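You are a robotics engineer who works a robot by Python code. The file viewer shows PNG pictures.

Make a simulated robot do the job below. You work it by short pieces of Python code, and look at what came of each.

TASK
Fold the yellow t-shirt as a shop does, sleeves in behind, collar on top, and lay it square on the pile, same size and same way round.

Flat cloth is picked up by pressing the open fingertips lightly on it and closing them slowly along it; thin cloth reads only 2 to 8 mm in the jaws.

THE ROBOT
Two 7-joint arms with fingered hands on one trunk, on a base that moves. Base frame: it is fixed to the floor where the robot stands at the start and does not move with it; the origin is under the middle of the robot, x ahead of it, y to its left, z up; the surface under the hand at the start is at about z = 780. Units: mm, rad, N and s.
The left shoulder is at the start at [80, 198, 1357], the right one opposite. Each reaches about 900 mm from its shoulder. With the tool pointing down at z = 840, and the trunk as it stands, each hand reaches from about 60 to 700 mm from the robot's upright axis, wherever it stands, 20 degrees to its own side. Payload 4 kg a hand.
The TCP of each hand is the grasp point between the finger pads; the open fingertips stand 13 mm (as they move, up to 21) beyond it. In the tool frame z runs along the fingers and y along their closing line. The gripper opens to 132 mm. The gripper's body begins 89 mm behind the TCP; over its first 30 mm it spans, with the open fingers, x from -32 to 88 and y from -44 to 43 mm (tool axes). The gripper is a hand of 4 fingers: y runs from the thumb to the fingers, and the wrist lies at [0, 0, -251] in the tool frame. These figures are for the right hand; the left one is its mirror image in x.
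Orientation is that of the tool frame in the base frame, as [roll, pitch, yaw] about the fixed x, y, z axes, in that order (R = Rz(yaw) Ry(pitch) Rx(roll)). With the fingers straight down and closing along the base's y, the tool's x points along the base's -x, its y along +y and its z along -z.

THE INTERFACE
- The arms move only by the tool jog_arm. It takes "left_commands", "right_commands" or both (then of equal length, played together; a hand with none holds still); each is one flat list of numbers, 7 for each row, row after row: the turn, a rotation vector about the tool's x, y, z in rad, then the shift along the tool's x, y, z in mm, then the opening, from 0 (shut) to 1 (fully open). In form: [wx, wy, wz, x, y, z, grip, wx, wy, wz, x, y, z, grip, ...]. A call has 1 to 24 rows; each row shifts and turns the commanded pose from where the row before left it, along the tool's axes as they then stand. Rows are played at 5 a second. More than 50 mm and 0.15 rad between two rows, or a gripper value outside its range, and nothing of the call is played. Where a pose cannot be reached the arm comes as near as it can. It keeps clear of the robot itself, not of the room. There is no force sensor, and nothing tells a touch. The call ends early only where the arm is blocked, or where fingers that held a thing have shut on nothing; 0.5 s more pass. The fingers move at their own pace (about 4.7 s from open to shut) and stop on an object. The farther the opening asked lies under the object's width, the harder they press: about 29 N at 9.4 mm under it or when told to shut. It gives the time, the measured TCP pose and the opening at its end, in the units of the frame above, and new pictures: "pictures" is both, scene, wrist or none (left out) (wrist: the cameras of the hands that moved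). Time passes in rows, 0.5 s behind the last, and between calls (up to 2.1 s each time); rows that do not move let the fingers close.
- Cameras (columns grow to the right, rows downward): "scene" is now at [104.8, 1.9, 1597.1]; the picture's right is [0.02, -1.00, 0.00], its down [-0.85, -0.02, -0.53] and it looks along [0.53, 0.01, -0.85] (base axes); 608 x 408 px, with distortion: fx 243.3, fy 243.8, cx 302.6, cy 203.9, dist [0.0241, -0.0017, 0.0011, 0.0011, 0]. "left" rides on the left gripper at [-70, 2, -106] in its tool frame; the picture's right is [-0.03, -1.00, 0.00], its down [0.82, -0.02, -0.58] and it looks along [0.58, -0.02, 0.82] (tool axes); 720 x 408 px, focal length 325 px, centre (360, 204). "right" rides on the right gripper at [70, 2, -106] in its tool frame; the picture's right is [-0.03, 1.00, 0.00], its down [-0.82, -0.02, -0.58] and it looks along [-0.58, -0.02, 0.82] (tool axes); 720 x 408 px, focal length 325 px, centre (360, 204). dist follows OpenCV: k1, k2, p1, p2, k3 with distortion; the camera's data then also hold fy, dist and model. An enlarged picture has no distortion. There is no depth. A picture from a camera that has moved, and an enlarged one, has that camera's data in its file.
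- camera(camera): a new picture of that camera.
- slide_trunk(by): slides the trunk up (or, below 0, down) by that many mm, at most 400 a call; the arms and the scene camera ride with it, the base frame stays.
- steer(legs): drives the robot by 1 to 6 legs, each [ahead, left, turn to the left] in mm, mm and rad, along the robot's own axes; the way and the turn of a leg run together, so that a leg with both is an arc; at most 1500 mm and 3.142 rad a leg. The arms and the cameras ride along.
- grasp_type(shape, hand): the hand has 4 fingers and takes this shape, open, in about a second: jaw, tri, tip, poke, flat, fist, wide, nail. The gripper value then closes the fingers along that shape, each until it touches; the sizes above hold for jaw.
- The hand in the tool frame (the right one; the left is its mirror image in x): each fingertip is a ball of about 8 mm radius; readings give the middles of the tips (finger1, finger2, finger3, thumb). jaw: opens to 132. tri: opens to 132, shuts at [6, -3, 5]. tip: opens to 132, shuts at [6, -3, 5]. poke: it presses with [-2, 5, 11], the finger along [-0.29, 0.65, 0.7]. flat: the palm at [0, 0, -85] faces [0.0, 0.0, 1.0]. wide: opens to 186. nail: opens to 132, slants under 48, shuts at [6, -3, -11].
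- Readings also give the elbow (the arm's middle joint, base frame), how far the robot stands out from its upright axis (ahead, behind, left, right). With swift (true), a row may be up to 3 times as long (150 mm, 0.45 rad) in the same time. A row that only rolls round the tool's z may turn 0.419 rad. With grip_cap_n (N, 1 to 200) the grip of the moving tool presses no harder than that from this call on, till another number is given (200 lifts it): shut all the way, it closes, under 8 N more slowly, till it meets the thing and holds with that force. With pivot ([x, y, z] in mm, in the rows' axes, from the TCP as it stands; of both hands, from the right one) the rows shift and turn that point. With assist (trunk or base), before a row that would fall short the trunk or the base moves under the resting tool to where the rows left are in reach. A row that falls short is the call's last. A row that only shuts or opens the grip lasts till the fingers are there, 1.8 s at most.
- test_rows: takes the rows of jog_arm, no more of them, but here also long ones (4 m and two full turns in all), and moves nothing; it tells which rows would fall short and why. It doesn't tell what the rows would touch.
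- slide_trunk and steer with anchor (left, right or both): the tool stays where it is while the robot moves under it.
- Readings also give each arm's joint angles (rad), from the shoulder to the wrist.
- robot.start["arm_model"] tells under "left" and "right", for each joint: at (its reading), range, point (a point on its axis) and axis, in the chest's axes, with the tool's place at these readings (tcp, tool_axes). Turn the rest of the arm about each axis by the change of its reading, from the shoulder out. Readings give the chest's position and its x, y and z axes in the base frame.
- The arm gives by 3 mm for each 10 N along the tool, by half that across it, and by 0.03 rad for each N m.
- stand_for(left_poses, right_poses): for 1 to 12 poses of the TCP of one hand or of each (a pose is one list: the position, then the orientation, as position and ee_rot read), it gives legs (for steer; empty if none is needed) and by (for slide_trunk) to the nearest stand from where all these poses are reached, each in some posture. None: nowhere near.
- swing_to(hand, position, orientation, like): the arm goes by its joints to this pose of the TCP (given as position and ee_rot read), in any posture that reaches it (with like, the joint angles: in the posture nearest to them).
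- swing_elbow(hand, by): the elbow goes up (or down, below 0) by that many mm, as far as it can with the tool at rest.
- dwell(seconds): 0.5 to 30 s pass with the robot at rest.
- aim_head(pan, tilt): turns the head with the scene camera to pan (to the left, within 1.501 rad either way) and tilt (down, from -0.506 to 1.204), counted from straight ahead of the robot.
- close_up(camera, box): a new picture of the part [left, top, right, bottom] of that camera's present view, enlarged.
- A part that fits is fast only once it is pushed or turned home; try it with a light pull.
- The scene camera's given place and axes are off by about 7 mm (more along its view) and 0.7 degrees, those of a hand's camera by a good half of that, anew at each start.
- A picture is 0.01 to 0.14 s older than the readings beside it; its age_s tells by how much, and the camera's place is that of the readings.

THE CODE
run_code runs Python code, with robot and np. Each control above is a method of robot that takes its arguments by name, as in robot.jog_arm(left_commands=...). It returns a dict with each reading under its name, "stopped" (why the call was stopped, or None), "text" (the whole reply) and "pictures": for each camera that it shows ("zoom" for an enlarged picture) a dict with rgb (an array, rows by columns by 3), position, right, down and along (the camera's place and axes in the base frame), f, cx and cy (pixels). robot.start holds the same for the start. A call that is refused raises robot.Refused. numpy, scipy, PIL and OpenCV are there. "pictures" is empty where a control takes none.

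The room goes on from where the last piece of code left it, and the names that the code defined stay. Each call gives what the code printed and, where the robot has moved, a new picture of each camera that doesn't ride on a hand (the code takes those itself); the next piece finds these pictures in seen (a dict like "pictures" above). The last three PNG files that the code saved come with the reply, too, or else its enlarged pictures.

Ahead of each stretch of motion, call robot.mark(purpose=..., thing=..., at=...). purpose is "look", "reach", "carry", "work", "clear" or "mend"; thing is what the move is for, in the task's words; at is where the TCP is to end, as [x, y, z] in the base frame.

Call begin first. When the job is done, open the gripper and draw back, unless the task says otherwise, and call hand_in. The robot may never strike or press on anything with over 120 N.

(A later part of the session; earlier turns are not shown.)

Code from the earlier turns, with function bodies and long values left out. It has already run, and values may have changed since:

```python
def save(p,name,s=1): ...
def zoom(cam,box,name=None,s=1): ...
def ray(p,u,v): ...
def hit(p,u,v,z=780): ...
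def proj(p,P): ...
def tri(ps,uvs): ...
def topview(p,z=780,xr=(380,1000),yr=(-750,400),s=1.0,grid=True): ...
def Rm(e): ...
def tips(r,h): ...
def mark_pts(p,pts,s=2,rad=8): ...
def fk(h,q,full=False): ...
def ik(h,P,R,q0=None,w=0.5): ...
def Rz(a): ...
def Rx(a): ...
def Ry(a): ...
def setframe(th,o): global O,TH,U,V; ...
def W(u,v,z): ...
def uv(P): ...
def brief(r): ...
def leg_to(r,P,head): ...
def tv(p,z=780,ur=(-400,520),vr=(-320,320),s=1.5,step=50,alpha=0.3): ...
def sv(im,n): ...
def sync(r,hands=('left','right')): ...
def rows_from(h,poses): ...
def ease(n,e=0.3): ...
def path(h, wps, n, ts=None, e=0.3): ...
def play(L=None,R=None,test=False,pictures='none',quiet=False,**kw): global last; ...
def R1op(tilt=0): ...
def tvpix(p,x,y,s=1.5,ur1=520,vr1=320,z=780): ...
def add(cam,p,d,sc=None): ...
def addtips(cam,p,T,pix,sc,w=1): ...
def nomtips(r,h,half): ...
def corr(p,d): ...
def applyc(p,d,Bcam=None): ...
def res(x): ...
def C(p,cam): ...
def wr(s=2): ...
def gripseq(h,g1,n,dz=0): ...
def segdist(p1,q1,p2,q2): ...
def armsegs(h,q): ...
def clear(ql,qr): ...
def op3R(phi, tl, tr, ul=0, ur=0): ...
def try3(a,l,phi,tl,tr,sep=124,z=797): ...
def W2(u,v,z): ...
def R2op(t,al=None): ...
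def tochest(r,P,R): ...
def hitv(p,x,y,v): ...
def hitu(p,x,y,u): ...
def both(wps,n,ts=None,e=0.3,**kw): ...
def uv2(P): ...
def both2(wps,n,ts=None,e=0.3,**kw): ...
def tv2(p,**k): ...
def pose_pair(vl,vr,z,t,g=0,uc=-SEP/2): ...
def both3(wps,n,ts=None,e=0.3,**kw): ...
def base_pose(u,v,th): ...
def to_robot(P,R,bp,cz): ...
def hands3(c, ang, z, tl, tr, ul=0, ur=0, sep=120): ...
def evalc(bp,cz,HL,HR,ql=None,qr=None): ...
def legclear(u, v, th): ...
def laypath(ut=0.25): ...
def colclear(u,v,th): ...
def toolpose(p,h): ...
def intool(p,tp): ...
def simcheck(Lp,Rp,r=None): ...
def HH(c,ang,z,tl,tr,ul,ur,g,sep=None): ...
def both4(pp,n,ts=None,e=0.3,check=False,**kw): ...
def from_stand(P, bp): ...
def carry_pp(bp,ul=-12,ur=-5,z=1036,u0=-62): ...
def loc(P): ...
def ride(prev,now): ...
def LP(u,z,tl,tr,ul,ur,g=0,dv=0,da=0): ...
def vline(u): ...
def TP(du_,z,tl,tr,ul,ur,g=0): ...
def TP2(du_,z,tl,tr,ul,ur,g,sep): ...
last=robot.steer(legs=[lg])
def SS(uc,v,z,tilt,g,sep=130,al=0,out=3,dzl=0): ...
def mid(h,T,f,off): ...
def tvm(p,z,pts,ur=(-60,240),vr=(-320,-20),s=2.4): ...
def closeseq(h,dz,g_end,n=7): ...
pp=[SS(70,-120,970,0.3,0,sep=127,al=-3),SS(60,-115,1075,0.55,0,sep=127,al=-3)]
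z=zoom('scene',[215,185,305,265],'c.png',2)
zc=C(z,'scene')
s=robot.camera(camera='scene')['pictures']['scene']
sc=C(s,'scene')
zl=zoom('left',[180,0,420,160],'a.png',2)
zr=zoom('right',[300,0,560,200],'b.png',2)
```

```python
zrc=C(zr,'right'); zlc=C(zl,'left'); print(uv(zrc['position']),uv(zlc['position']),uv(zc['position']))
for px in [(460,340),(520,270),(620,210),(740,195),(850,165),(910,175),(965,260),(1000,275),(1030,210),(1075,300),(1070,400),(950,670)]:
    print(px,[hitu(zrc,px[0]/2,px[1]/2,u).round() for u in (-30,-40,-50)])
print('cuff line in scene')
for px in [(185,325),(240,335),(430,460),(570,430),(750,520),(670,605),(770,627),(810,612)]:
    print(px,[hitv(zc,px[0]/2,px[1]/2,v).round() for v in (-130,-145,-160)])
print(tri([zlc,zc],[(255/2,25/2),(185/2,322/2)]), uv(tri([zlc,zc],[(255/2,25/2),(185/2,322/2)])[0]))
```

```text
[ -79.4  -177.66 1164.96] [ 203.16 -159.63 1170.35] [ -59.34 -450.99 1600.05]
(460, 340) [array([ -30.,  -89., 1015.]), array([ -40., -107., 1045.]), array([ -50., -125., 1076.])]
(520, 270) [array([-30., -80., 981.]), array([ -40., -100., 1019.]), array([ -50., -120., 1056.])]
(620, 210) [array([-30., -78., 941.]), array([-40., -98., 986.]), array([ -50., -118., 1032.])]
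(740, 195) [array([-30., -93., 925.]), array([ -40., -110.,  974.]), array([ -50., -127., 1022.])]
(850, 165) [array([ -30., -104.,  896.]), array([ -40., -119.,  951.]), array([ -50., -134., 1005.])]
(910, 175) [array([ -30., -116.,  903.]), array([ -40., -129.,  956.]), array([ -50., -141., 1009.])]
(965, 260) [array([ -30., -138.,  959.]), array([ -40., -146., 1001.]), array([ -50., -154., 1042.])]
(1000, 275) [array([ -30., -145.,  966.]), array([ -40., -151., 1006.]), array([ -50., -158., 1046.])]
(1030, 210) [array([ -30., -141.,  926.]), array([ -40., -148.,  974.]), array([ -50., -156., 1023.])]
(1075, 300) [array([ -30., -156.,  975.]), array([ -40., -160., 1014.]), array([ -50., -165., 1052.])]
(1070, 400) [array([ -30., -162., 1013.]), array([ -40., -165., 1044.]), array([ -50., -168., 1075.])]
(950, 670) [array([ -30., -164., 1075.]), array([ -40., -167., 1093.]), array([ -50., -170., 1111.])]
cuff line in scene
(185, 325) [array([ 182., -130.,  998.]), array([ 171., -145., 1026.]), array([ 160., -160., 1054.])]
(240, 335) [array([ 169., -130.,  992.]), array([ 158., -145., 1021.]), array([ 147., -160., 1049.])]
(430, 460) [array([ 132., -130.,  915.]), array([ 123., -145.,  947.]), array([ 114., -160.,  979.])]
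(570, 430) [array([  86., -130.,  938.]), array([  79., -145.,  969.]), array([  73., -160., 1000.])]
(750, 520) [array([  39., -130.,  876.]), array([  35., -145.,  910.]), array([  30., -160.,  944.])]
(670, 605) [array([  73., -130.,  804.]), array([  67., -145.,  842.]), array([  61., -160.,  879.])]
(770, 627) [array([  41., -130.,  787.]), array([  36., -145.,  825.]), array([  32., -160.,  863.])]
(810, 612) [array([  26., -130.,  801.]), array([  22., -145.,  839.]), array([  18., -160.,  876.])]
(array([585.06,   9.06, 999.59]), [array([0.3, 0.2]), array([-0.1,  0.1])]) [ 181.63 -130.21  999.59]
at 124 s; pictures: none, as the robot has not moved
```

```python
def S7(u,v,z,t,al,g=0,dzl=0): return SS(u,v,z,t,g,sep=127,al=al,dzl=dzl)
A=[S7(-10,-20,1082,0.55,0),S7(-110,35,1082,0.55,3),S7(-183,30,1075,0.55,4.8),S7(-188,-30,1065,0.52,4.8),S7(-198,-150,975,0.3,4.8),S7(-207,-255,895,0.05,4.8)]
r=both4(A,24,check=True)
B=A+[S7(-209,-200,935,0.0,1.3,dzl=8),S7(-208,-130,900,0.2,-1),S7(-207.5,-85,850,0.5,-2.2)]
Lp=path('left',[a for a,b in B],40,None,0.3); Rp=path('right',[b for a,b in B],40,None,0.3)
ql=last['left_joint angles'];qr=last['right_joint angles']
for i,(a,b) in enumerate(zip(Lp,Rp)):
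    ql,el=ik('left',*tochest(last,a[0],a[1]),ql); qr,er=ik('right',*tochest(last,b[0],b[1]),qr)
    if i%3==0: print(uv((a[0]+b[0])/2).round(),round(clear(ql,qr)),np.round(ql,2),np.round(qr,2))
print([j['range'] for j in robot.start['arm_model']['left']['joints']] if 'joints' in robot.start['arm_model']['left'] else robot.start['arm_model']['left'])
```

```text
clear [136. 136. 136. 136. 136. 136. 136. 136. 136. 136. 136. 136. 136. 136. 136. 136. 136. 136. 136. 136. 136. 136. 136. 136.] max ik err 0.0 [-0.91 -0.35  0.77  1.53  2.23  2.38  0.08] [ 0.12 -0.98  1.09  1.69  2.42  2.21 -0.97]
max step [ 0.06  0.01  0.01 38.92 37.34 15.53  0.  ]
sep 126.913723520721 127.05926257983567
every row is in reach
left fingertips at the last pose, as now bent (base frame): [[411.0, -281.0, 891.0], [408.0, -317.0, 892.0], [430.0, -318.0, 890.0], [432.0, -282.0, 890.0]]
right fingertips at the last pose, as now bent (base frame): [[402.0, -443.0, 893.0], [400.0, -407.0, 893.0], [423.0, -407.0, 893.0], [424.0, -443.0, 891.0]]
[  59. -113. 1075.] 136 [ 0.02 -0.65  1.1   1.91  2.4   2.3  -0.88] [-0.81 -0.41  1.24  1.43  1.92  2.29 -0.16]
[  46.  -88. 1077.] 135 [-0.04 -0.55  1.1   1.82  2.36  2.29 -0.83] [-0.73 -0.37  1.22  1.41  1.98  2.26 -0.2 ]
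[  14.  -44. 1081.] 133 [-0.15 -0.37  1.08  1.65  2.31  2.27 -0.72] [-0.58 -0.3   1.19  1.36  2.11  2.2  -0.3 ]
[ -40.    3. 1082.] 128 [-0.3  -0.15  1.    1.47  2.25  2.21 -0.55] [-0.38 -0.22  1.16  1.32  2.26  2.13 -0.43]
[-117.   36. 1082.] 123 [-0.47  0.07  0.9   1.29  2.18  2.15 -0.34] [-0.16 -0.16  1.14  1.27  2.43  2.08 -0.61]
[-184.   20. 1073.] 137 [-0.62  0.11  0.86  1.24  2.09  2.17 -0.2 ] [ 0.04 -0.22  1.15  1.3   2.54  2.09 -0.79]
[-191.  -62. 1050.] 137 [-0.72 -0.11  0.97  1.36  1.99  2.33 -0.21] [ 0.06 -0.52  1.24  1.52  2.48  2.21 -0.88]
[-196. -126.  995.] 137 [-0.79 -0.24  0.93  1.44  2.02  2.37 -0.13] [ 0.08 -0.72  1.21  1.63  2.46  2.21 -0.91]
[-202. -201.  936.] 138 [-0.89 -0.34  0.84  1.52  2.12  2.38  0.02] [ 0.11 -0.89  1.13  1.72  2.47  2.18 -0.93]
[-207. -253.  897.] 136 [-0.9  -0.35  0.78  1.51  2.23  2.4   0.05] [ 0.13 -0.98  1.08  1.71  2.44  2.19 -0.96]
[-209. -186.  933.] 137 [-0.76 -0.21  0.9   1.3   2.18  2.48 -0.21] [ 0.1  -0.8   1.26  1.45  2.29  2.4  -1.  ]
[-208. -126.  897.] 136 [-0.73 -0.11  0.69  1.32  2.33  2.08 -0.04] [ 0.09 -0.64  1.01  1.49  2.54  2.02 -0.73]
[-208.  -94.  864.] 136 [-0.75 -0.12  0.56  1.35  2.39  1.71  0.17] [ 0.09 -0.62  0.83  1.55  2.74  1.59 -0.53]
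[-207.  -85.  850.] 136 [-0.76 -0.11  0.5   1.34  2.39  1.57  0.25] [ 0.08 -0.61  0.76  1.55  2.81  1.42 -0.46]
{'at': [-0.15551, -0.95853, 1.54235, 1.4029, 2.05233, 2.63021, -2.50367], 'range': [[-1.8675, 1.8675], [-1.15192, 2.16421], [-0.45379, 1.65806], [0.03491, 2.56563], [-2.86234, 2.86234], [-2.86234, 2.86234], [-3.00197, 3.00197]], 'point': [[78.7, 197.4, 100.3], [78.8, 197.4, 0.2], [-56.9, 218.7, -96.4], [64.3, 199.7, -216.6], [166.9, 183.6, -210.0], [354.4, 154.2, -126.0], [354.5, 154.2, -196.0]], 'axis': [[-0.0009, -0.0001, 1.0], [-0.1549, -0.9879, -0.0002], [-0.1549, -0.9879, -0.0002], [-0.1549, -0.9879, -0.0002], [-0.9034, 0.1417, -0.4048], [-0.6967, 0.5151, 0.4994], [-0.0012, 0.0, 1.0]], 'slides': [False, False, False, False, False, False, False], 'tcp': [354.7, 154.2, -377.3], 'tool_axes': [[-1.0, -0.0008, -0.0012], [-0.0008, 1.0, 0.0], [0.0012, 0.0, -1.0]]}
at 124 s; pictures: scene
```

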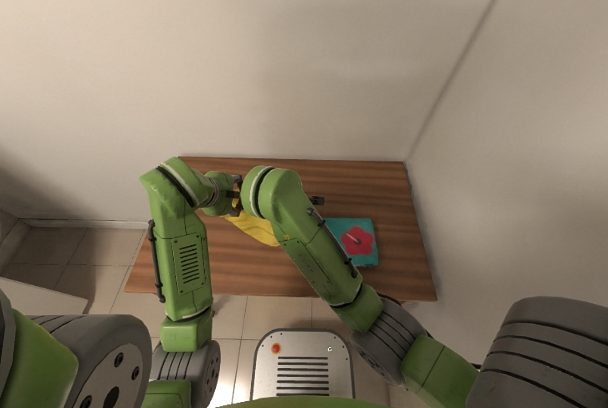

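```python
A1=[S7(0,-25,1084,0.55,0),S7(-100,30,1084,0.55,3),S7(-183,35,1078,0.55,4.8)]
robot.mark(purpose='carry',thing='yellow t-shirt',at=W(-183,35,1078).tolist())
r=both4(A1,13)
z=zoom('scene',[270,130,430,290],'c.png',2)
l,r_=wr()
```

```text
t 128.1 stopped None base [128.3, -178.9, -0.112] chest [129.1, -183.2, 1358.5]
  left uvz [-121.39   30.   1076.3 ] rot [-2.592, -0.038, -1.637] open 13.9 q [-0.6, 0.178, 0.846, 1.19, 2.098, 2.152, -0.211]
  right uvz [-248.36   39.63 1077.9 ] rot [-2.595, 0.051, -1.587] open 14.7 q [0.042, -0.175, 1.141, 1.292, 2.522, 2.128, -0.808]
  err left [ 0.11 -1.69 -1.7 ] [-1. -5.  4.]
  err right [-0.93 -1.98 -0.1 ] [-4. -3.  8.]
model clearance 137.01790304048876
at 129 s; pictures: scene, c.png, a.png, b.png
```

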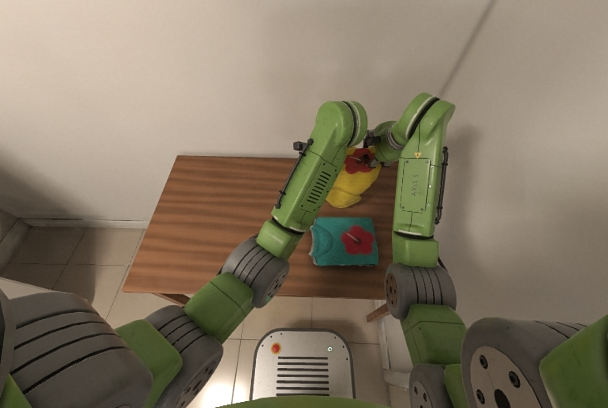

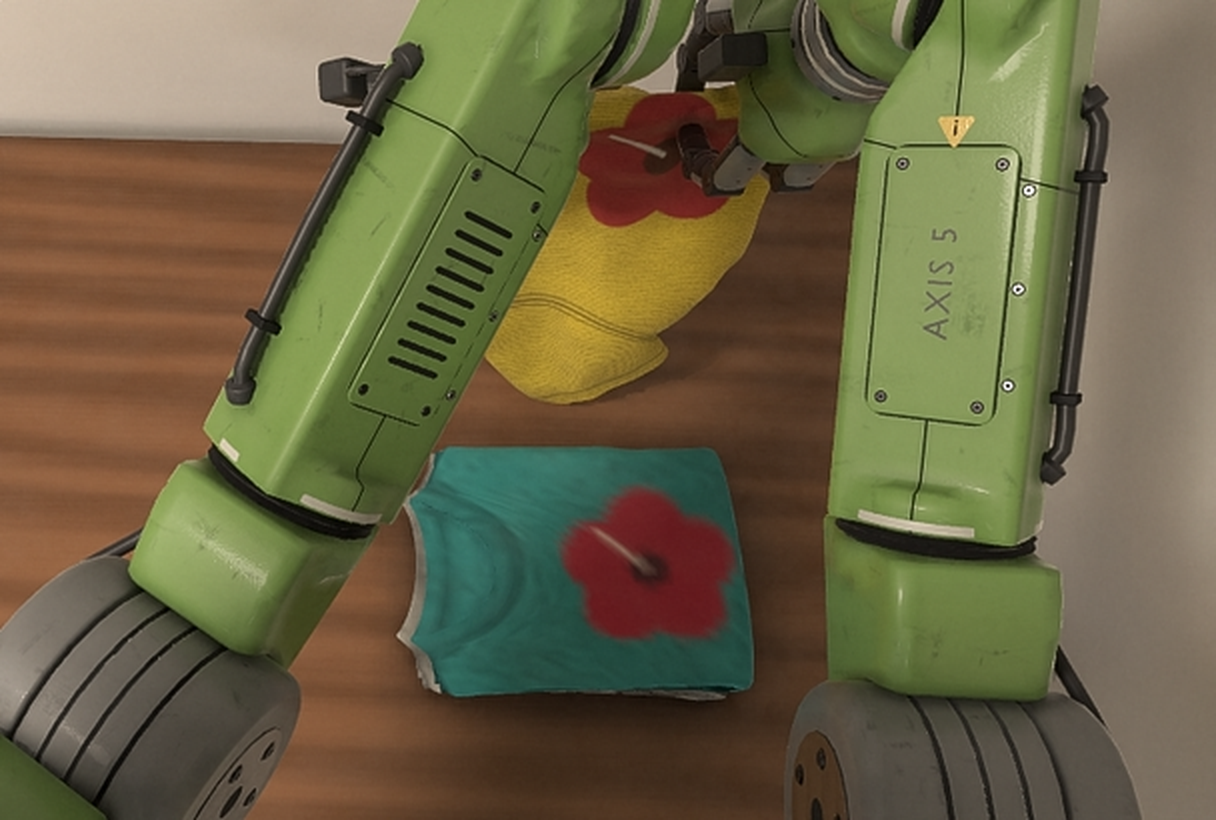

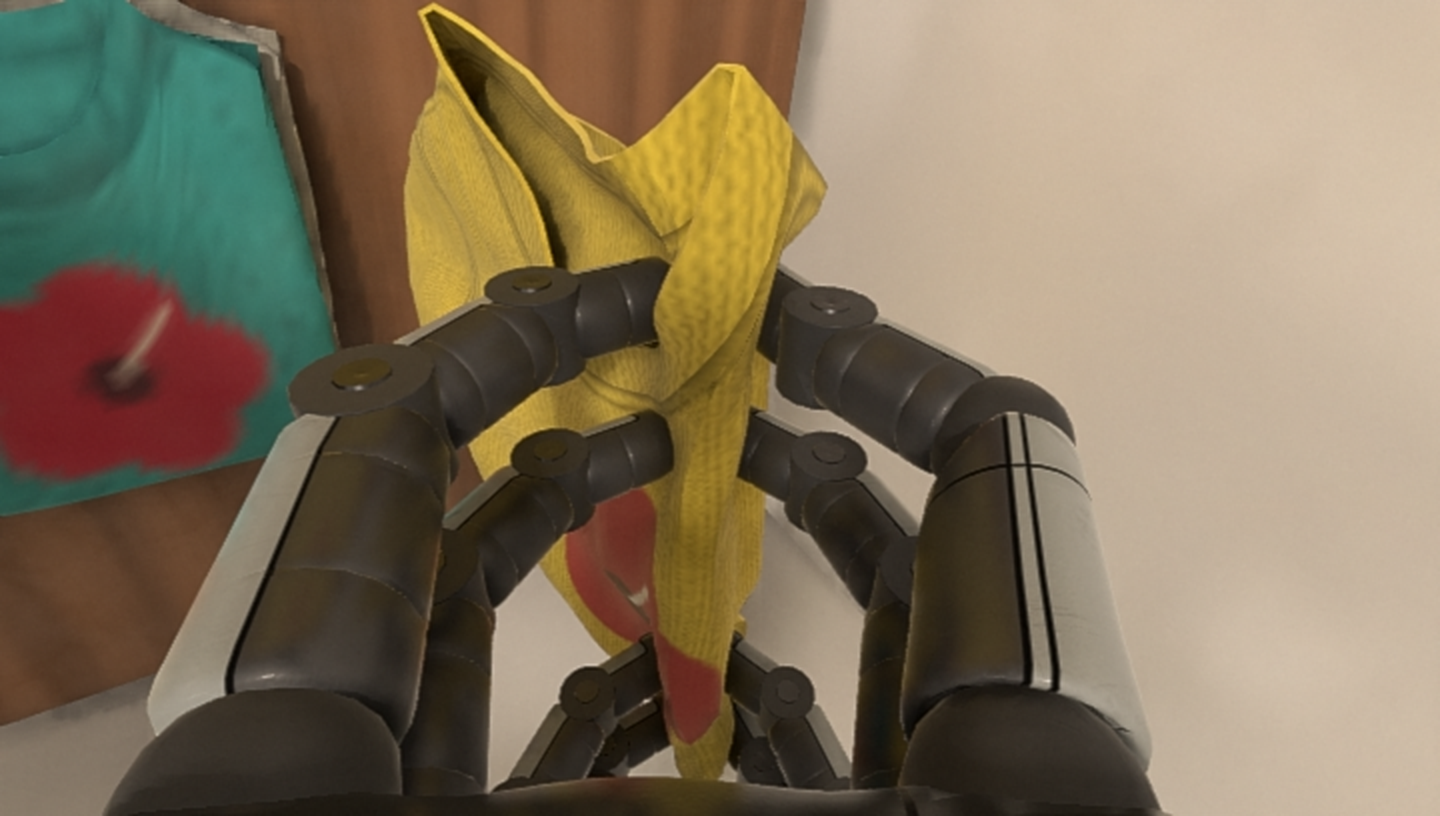

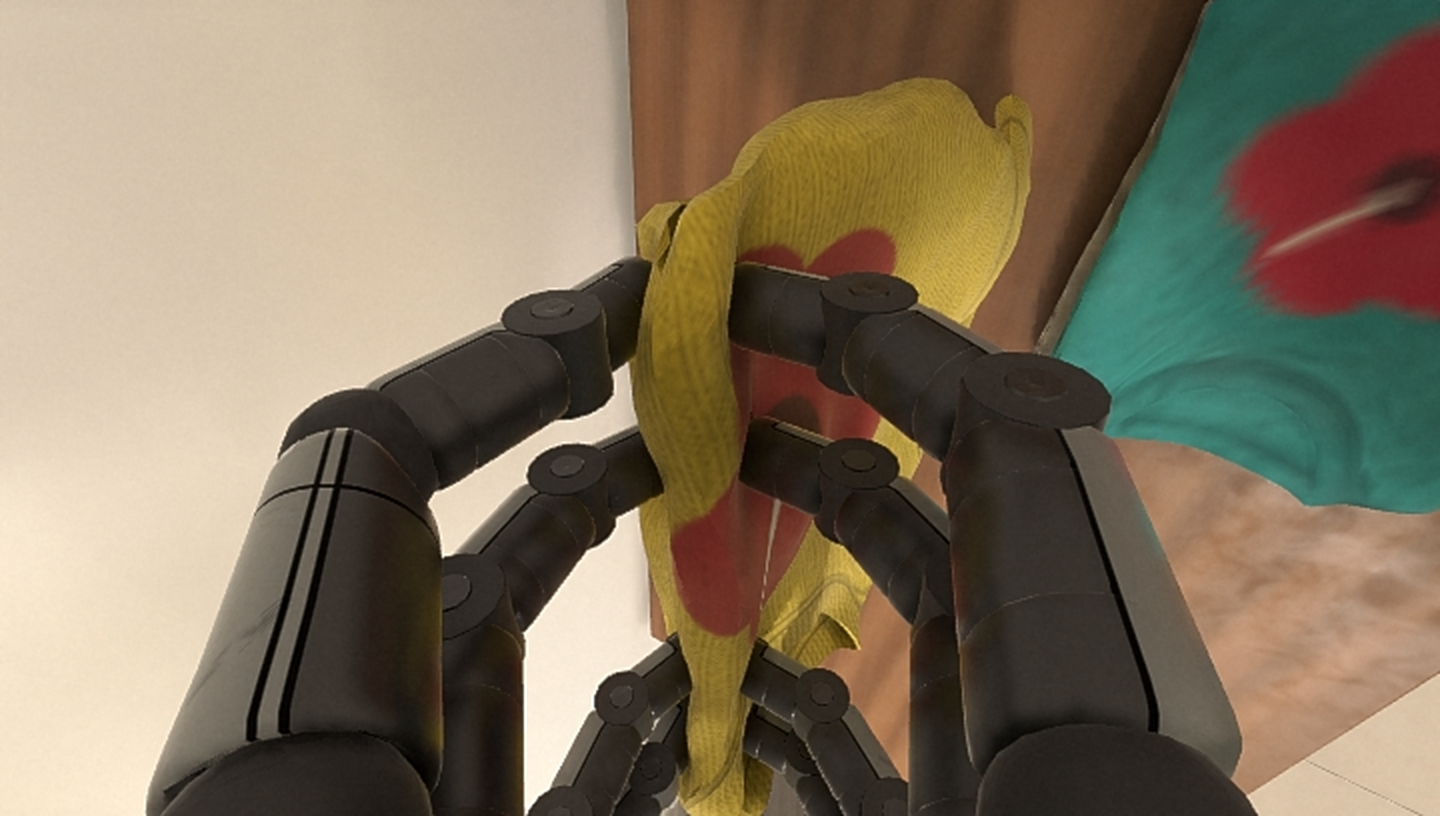

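```python
zc2=C(z,'scene'); rc=C(r_,'right'); lc=C(l,'left')
X,e=tri([zc2,rc],[(667/2,352/2),(1012/2,97/2)]); print('cuff corner',uv(X),e)
for px in [(550,403),(600,398),(490,355),(660,335),(700,305),(740,260),(768,200)]:
    print(px,[hitv(zc2,px[0]/2,px[1]/2,v).round() for v in (5,20,35)])
z3=zoom('scene',[315,150,395,215],'c.png',2)
```

```text
cuff corner [-260.34   30.05  855.31] [array([-0.4, -0.4]), array([ 0.8, -0.6])]
(550, 403) [array([-182.,    5.,  823.]), array([-186.,   20.,  798.]), array([-190.,   35.,  772.])]
(600, 398) [array([-216.,    5.,  831.]), array([-221.,   20.,  806.]), array([-226.,   35.,  781.])]
(490, 355) [array([-134.,    5.,  885.]), array([-136.,   20.,  861.]), array([-139.,   35.,  838.])]
(660, 335) [array([-242.,    5.,  913.]), array([-248.,   20.,  891.]), array([-254.,   35.,  868.])]
(700, 305) [array([-260.,    5.,  948.]), array([-266.,   20.,  927.]), array([-273.,   35.,  905.])]
(740, 260) [array([-273.,    5.,  995.]), array([-280.,   20.,  975.]), array([-287.,   35.,  956.])]
(768, 200) [array([-274.,    5., 1051.]), array([-281.,   20., 1033.]), array([-288.,   35., 1015.])]
at 129 s; pictures: c.png
```

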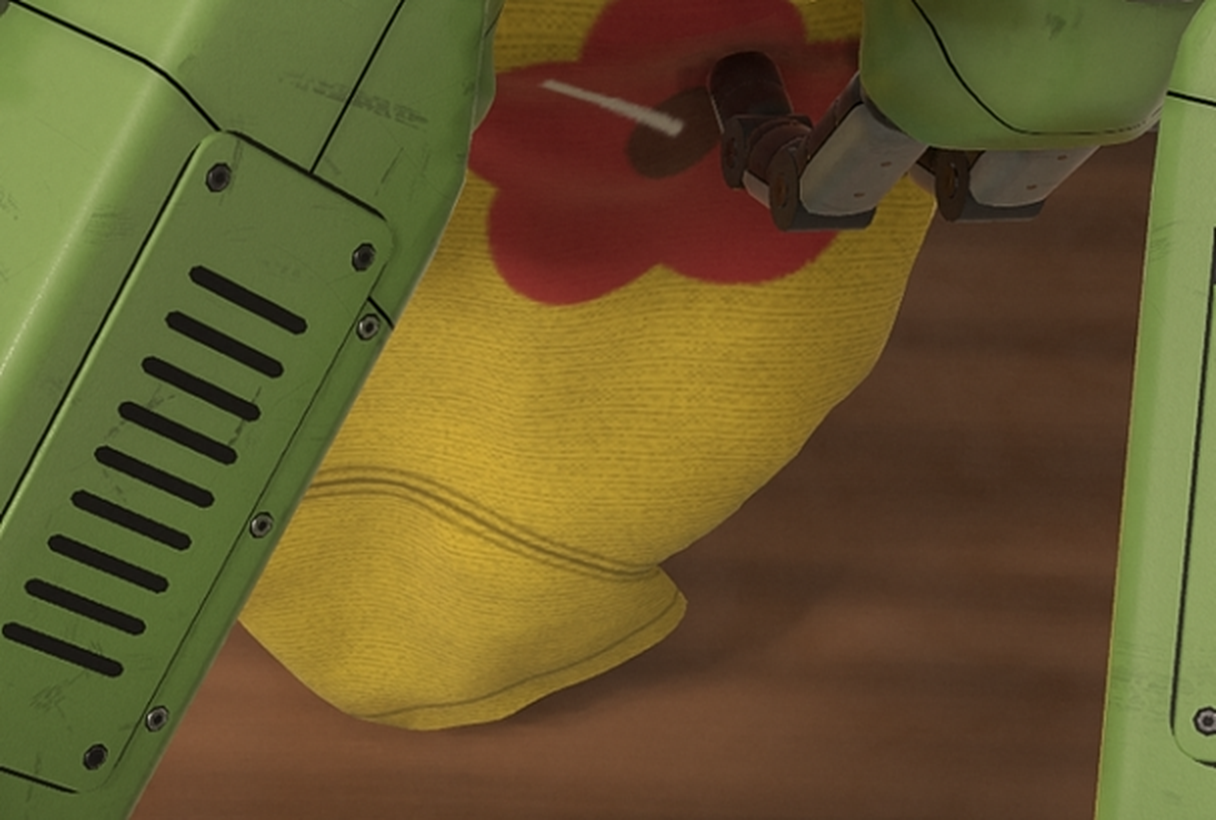

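```python
A2=[S7(-187,-10,1068,0.54,4.8),S7(-192,-70,1042,0.48,4.8),S7(-199,-150,980,0.36,4.8),S7(-204,-215,927,0.25,4.8)]
r=both4(A2,14,check=True)
if 'every row is in reach' in r['text']:
    robot.mark(purpose='work',thing='yellow t-shirt',at=W(-204,-215,927).tolist())
    r=both4(A2,14)
    z=zoom('scene',[270,150,430,310],'c.png',2)
    l,r_=wr()
```

```text
clear [136. 136. 136. 136. 136. 136. 136. 136. 136. 136. 136. 136. 136. 136.] max ik err 0.0 [-0.94 -0.38  0.83  1.58  2.08  2.34  0.07] [ 0.13 -0.95  1.02  1.86  2.53  2.1  -0.9 ]
max step [ 0.03  0.    0.    0.57 27.21  8.74  0.  ]
sep 127.0 127.00000000000007
every row is in reach
left fingertips at the last pose, as now bent (base frame): [[451.0, -283.0, 922.0], [448.0, -319.0, 922.0], [470.0, -320.0, 925.0], [472.0, -284.0, 923.0]]
right fingertips at the last pose, as now bent (base frame): [[442.0, -445.0, 923.0], [441.0, -409.0, 923.0], [463.0, -410.0, 927.0], [464.0, -447.0, 926.0]]
t 132.7 stopped None base [128.3, -178.9, -0.112] chest [127.0, -182.6, 1354.7]
  left uvz [-141.41 -220.42  925.4 ] rot [-2.892, -0.042, -1.623] open 13.4 q [-0.942, -0.382, 0.86, 1.55, 2.072, 2.351, 0.061]
  right uvz [-266.71 -211.1   927.9 ] rot [-2.892, 0.056, -1.593] open 14.7 q [0.134, -0.911, 0.979, 1.901, 2.501, 2.154, -0.935]
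  err left [-0.19 -0.67 -1.6 ] [-1. -8.  3.]
  err right [-1.34  0.74  0.9 ] [-1. -6. -2.]
model clearance 135.05725171655567
at 133 s; pictures: scene, c.png, a.png, b.png
```

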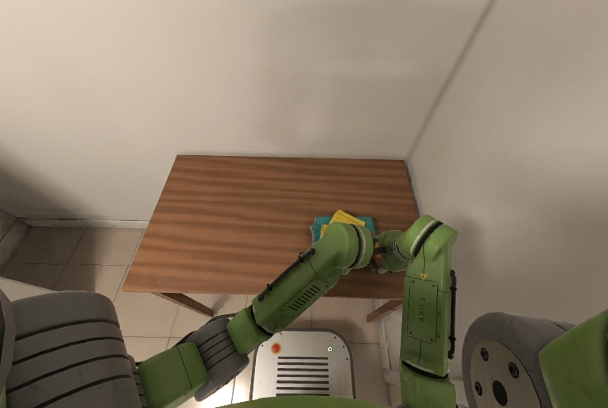

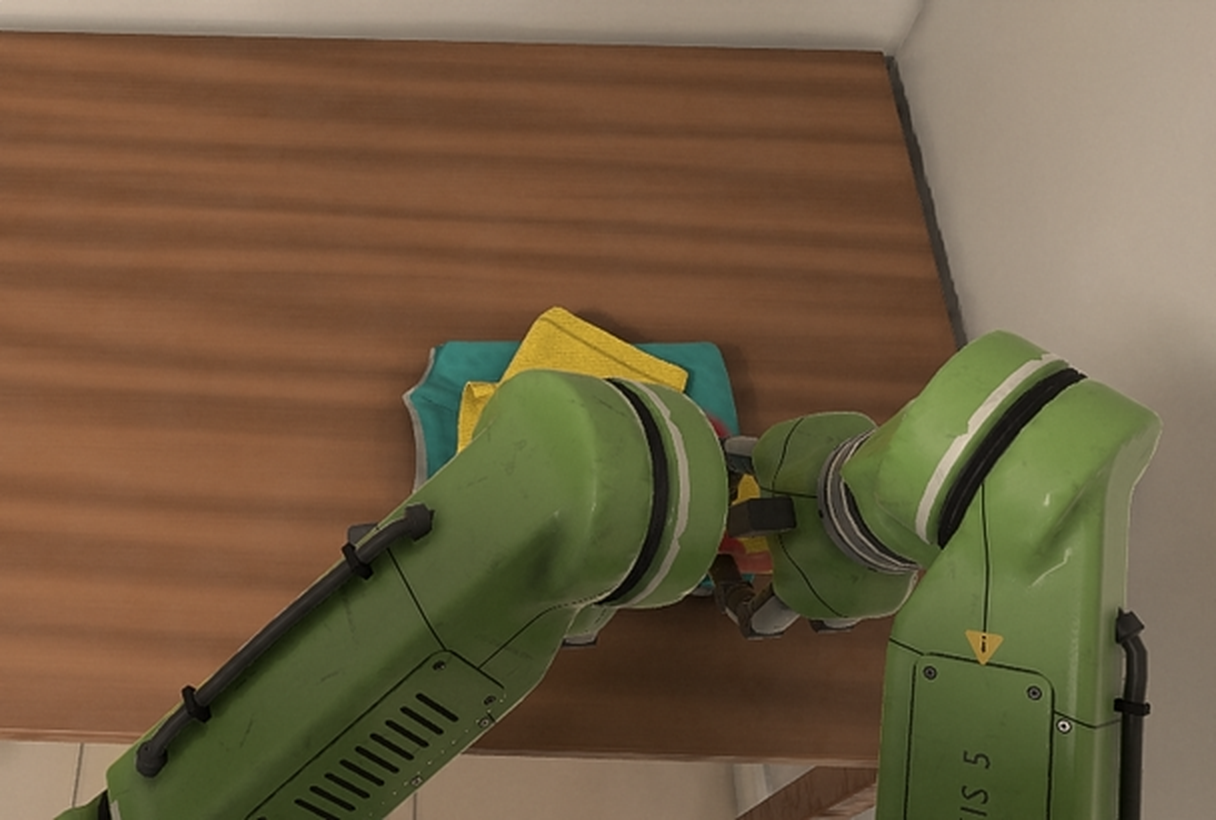

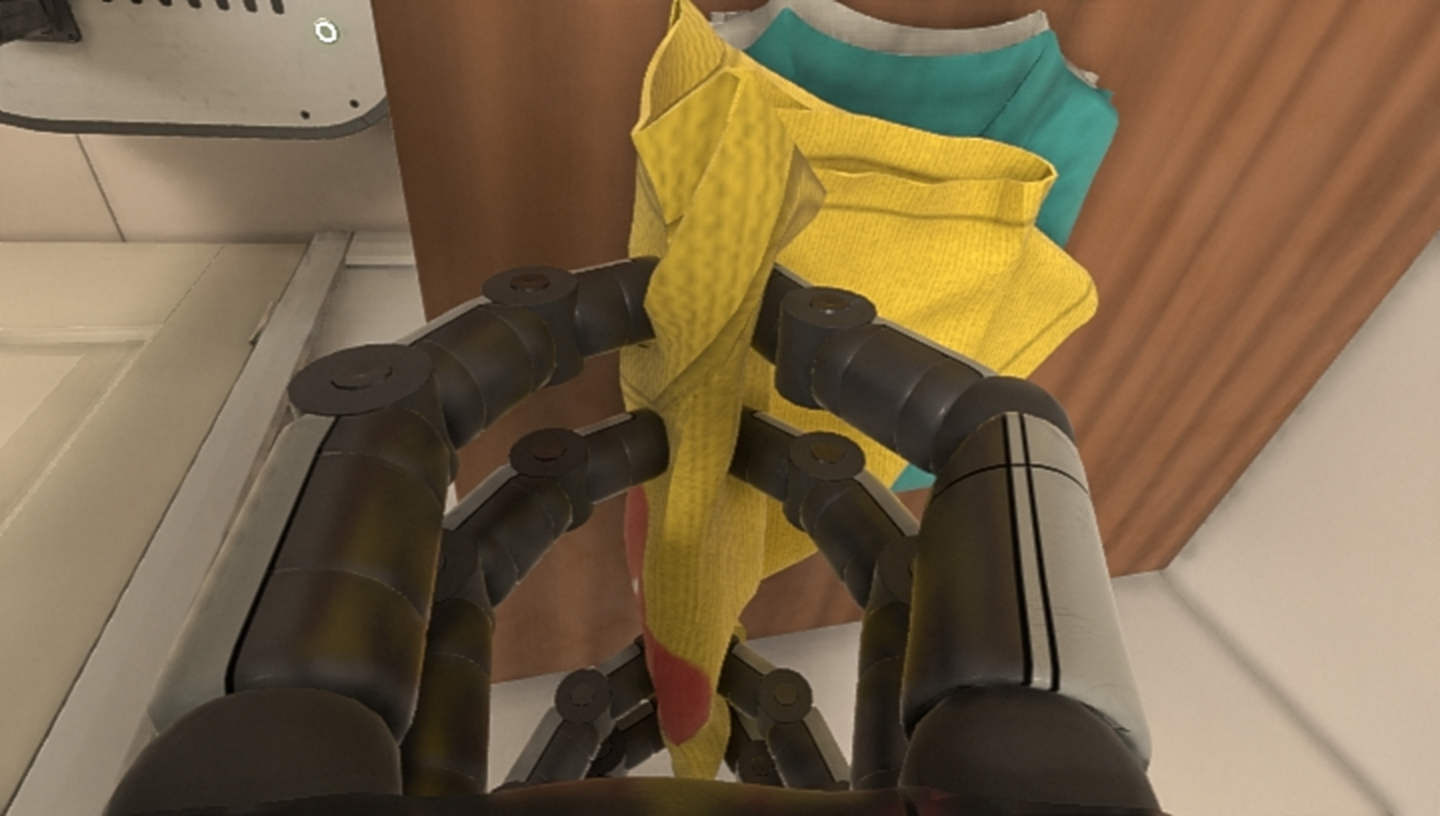

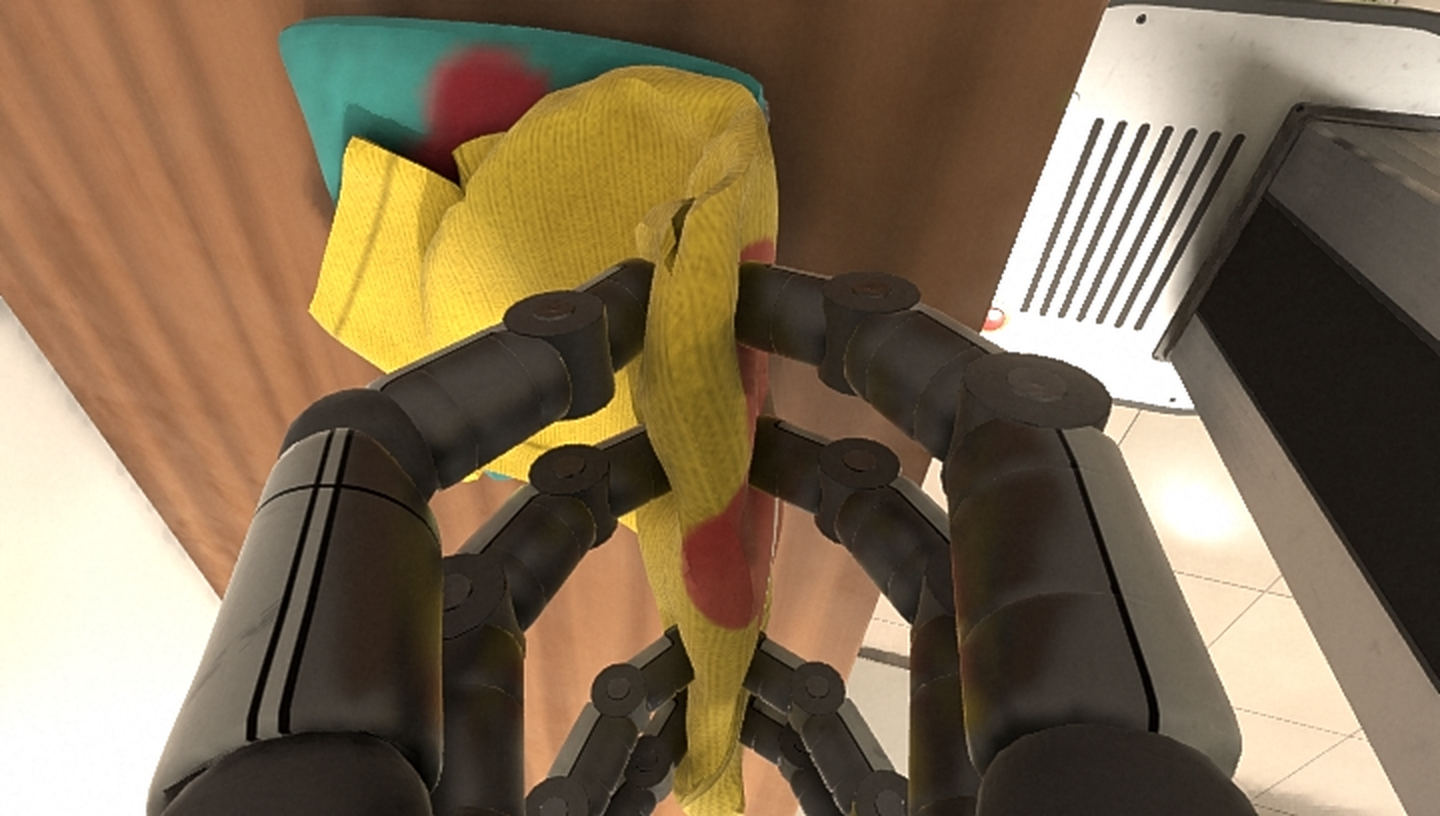

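```python
zc2=C(z,'scene'); rc=C(r_,'right'); lc=C(l,'left')
def T(ps,px,name=''):
    X,e=tri(ps,[(a/2,b/2) for a,b in px]); print(name,uv(X),[tuple(x) for x in e]); return uv(X)
T([zc2,rc,lc],[(555,307),(308,312),(1097,300)],'tip')
T([zc2,rc],[(687,372),(352,138)],'cuff corner')
T([zc2,lc],[(467,383),(1057,170)],'hem corner')
for nm,px in [('armpit',(460,187)),('seam fold',(453,152)),('a',(505,132)),('b',(560,90)),('c',(640,66)),('d',(750,90))]:
    print(nm,[uv(hit(rc,px[0]/2,px[1]/2,zz)).round() for zz in (818,830,850)])
for nm,px in [('hem',(1057,170)),('hem',(980,138)),('hem',(900,125)),('hem',(810,100)),('seam',(1030,225)),('seam',(985,365))]:
    print(nm,[uv(hit(lc,px[0]/2,px[1]/2,zz)).round() for zz in (818,830,850)])
a=tv(lc,820,(-340,-40),(-260,40),2.5,50); b=tv(rc,820,(-340,-40),(-260,40),2.5,50)
sv(np.hstack([a,b]),'a.png')
```

```text
tip [-183.45   -2.9   823.37] [(np.float64(-0.6), np.float64(-0.1)), (np.float64(1.6), np.float64(-0.7)), (np.float64(1.3), np.float64(1.2))]
cuff corner [-269.1   -57.83  832.95] [(np.float64(-0.2), np.float64(0.4)), (np.float64(-1.0), np.float64(-0.3))]
hem corner [-119.4   -75.86  845.7 ] [(np.float64(0.0), np.float64(0.0)), (np.float64(0.0), np.float64(-0.0))]
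armpit [array([-251.,  -87.,  818.]), array([-256.,  -95.,  830.]), array([-266., -109.,  850.])]
seam fold [array([-264.,  -87.,  818.]), array([-269.,  -95.,  830.]), array([-276., -108.,  850.])]
a [array([-274., -108.,  818.]), array([-278., -115.,  830.]), array([-285., -127.,  850.])]
b [array([-290., -130.,  818.]), array([-293., -136.,  830.]), array([-299., -146.,  850.])]
c [array([-300., -158.,  818.]), array([-303., -162.,  830.]), array([-307., -169.,  850.])]
d [array([-297., -193.,  818.]), array([-300., -195.,  830.]), array([-305., -199.,  850.])]
hem [array([-127.,  -50.,  818.]), array([-124.,  -61.,  830.]), array([-118.,  -80.,  850.])]
hem [array([-117.,  -89.,  818.]), array([-114.,  -98.,  830.]), array([-109., -113.,  850.])]
hem [array([-114., -123.,  818.]), array([-111., -130.,  830.]), array([-107., -142.,  850.])]
hem [array([-108., -158.,  818.]), array([-106., -163.,  830.]), array([-102., -171.,  850.])]
seam [array([-150.,  -52.,  818.]), array([-145.,  -63.,  830.]), array([-137.,  -82.,  850.])]
seam [array([-218.,  -46.,  818.]), array([-210.,  -57.,  830.]), array([-195.,  -76.,  850.])]
at 133 s; pictures: a.png
```

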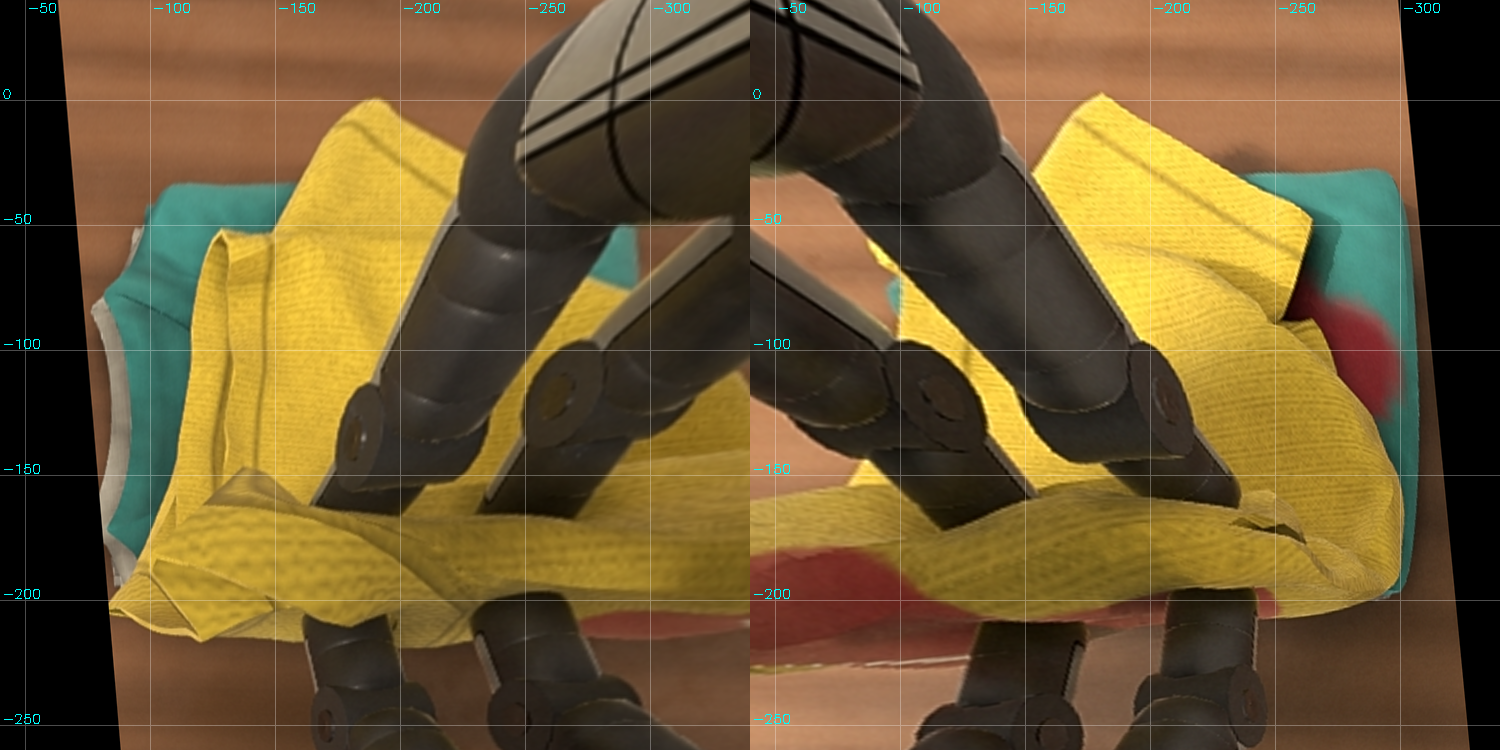

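```python
A3=[S7(-205.5,-255,927,0.15,4.8)]
r=both4(A3,4,check=True)
if 'every row is in reach' in r['text']:
    robot.mark(purpose='work',thing='yellow t-shirt',at=W(-205.5,-255,927).tolist())
    r=both4(A3,4)
    z=zoom('scene',[290,190,410,290],'c.png',2)
    l,r_=wr()
```

```text
clear [136. 136. 136. 136.] max ik err 0.0 [-0.97 -0.44  0.92  1.57  2.07  2.47  0.04] [ 0.13 -1.01  1.04  1.91  2.41  2.26 -1.  ]
max step [ 0.03  0.    0.    0.72 12.18  2.87  0.  ]
sep 127.0 127.0
every row is in reach
left fingertips at the last pose, as now bent (base frame): [[410.0, -280.0, 922.0], [408.0, -316.0, 922.0], [430.0, -317.0, 923.0], [432.0, -281.0, 923.0]]
right fingertips at the last pose, as now bent (base frame): [[401.0, -441.0, 923.0], [401.0, -405.0, 924.0], [422.0, -406.0, 926.0], [423.0, -443.0, 924.0]]
STOPPED t: 133.8
left_position: [456.2, -300.7, 925.8]
left_ee_rot: [-2.892, -0.044, -1.623]
left_opening: 13.4
left_shape: jaw
left_fingertips: [[-18.3, 8.2, 1.8], [17.6, 8.9, 2.9], [17.6, -12.8, 5.0], [-18.1, -13.5, 4.2]]
left_joint angles: [-0.941, -0.391, 0.88, 1.539, 2.075, 2.347, 0.063]
left_elbow: [250.0, -35.0, 1067.0]
right_position: [449.4, -425.8, 926.9]
right_ee_rot: [-2.894, 0.056, -1.597]
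right_opening: 14.7
right_shape: jaw
right_fingertips: [[17.7, 9.5, 1.8], [-18.1, 10.7, 3.4], [-17.9, -11.4, 3.4], [19.1, -12.7, 4.4]]
right_joint angles: [0.133, -0.899, 0.956, 1.916, 2.492, 2.166, -0.935]
right_elbow: [101.0, -366.0, 1084.0]
left joints allow a turn about the tool's z of: [3.316, -3.142]
right joints allow a turn about the tool's z of: [4.189, -0.524]
trunk travel left (down, up): [-764.0, 76.0]
robot x, y, heading: [128.3, -178.9, -0.112]
stands out: [400.0, 280.0, 330.0, 310.0]
chest position: [126.8, -182.6, 1353.8]
chest axes: [[0.9939, -0.1103, -0.0006], [0.1103, 0.9939, 0.0006], [0.0006, -0.0006, 1.0]]
head pan, tilt: [0.024, 1.011]
stopped in row 1 (right hand): the arm was blocked; the commanded pose is now the measured one
t 133.8 stopped stopped in row 1 (right hand): the arm was blocked; the commanded pose is now the measured one base [128.3, -178.9, -0.112] chest [126.8, -182.6, 1353.8]
  left uvz [-141.51 -220.41  925.8 ] rot [-2.892, -0.044, -1.623] open 13.4 q [-0.941, -0.391, 0.88, 1.539, 2.075, 2.347, 0.063]
  right uvz [-266.51 -211.93  926.9 ] rot [-2.894, 0.056, -1.597] open 14.7 q [0.133, -0.899, 0.956, 1.916, 2.492, 2.166, -0.935]
  err left [39.7  -4.15 -1.2 ] [99. -6.  8.]
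  err right [37.75 -2.34 -0.1 ] [97. -5. -3.]
model clearance 134.65575079095854
at 134 s; pictures: scene, c.png, a.png, b.png
```

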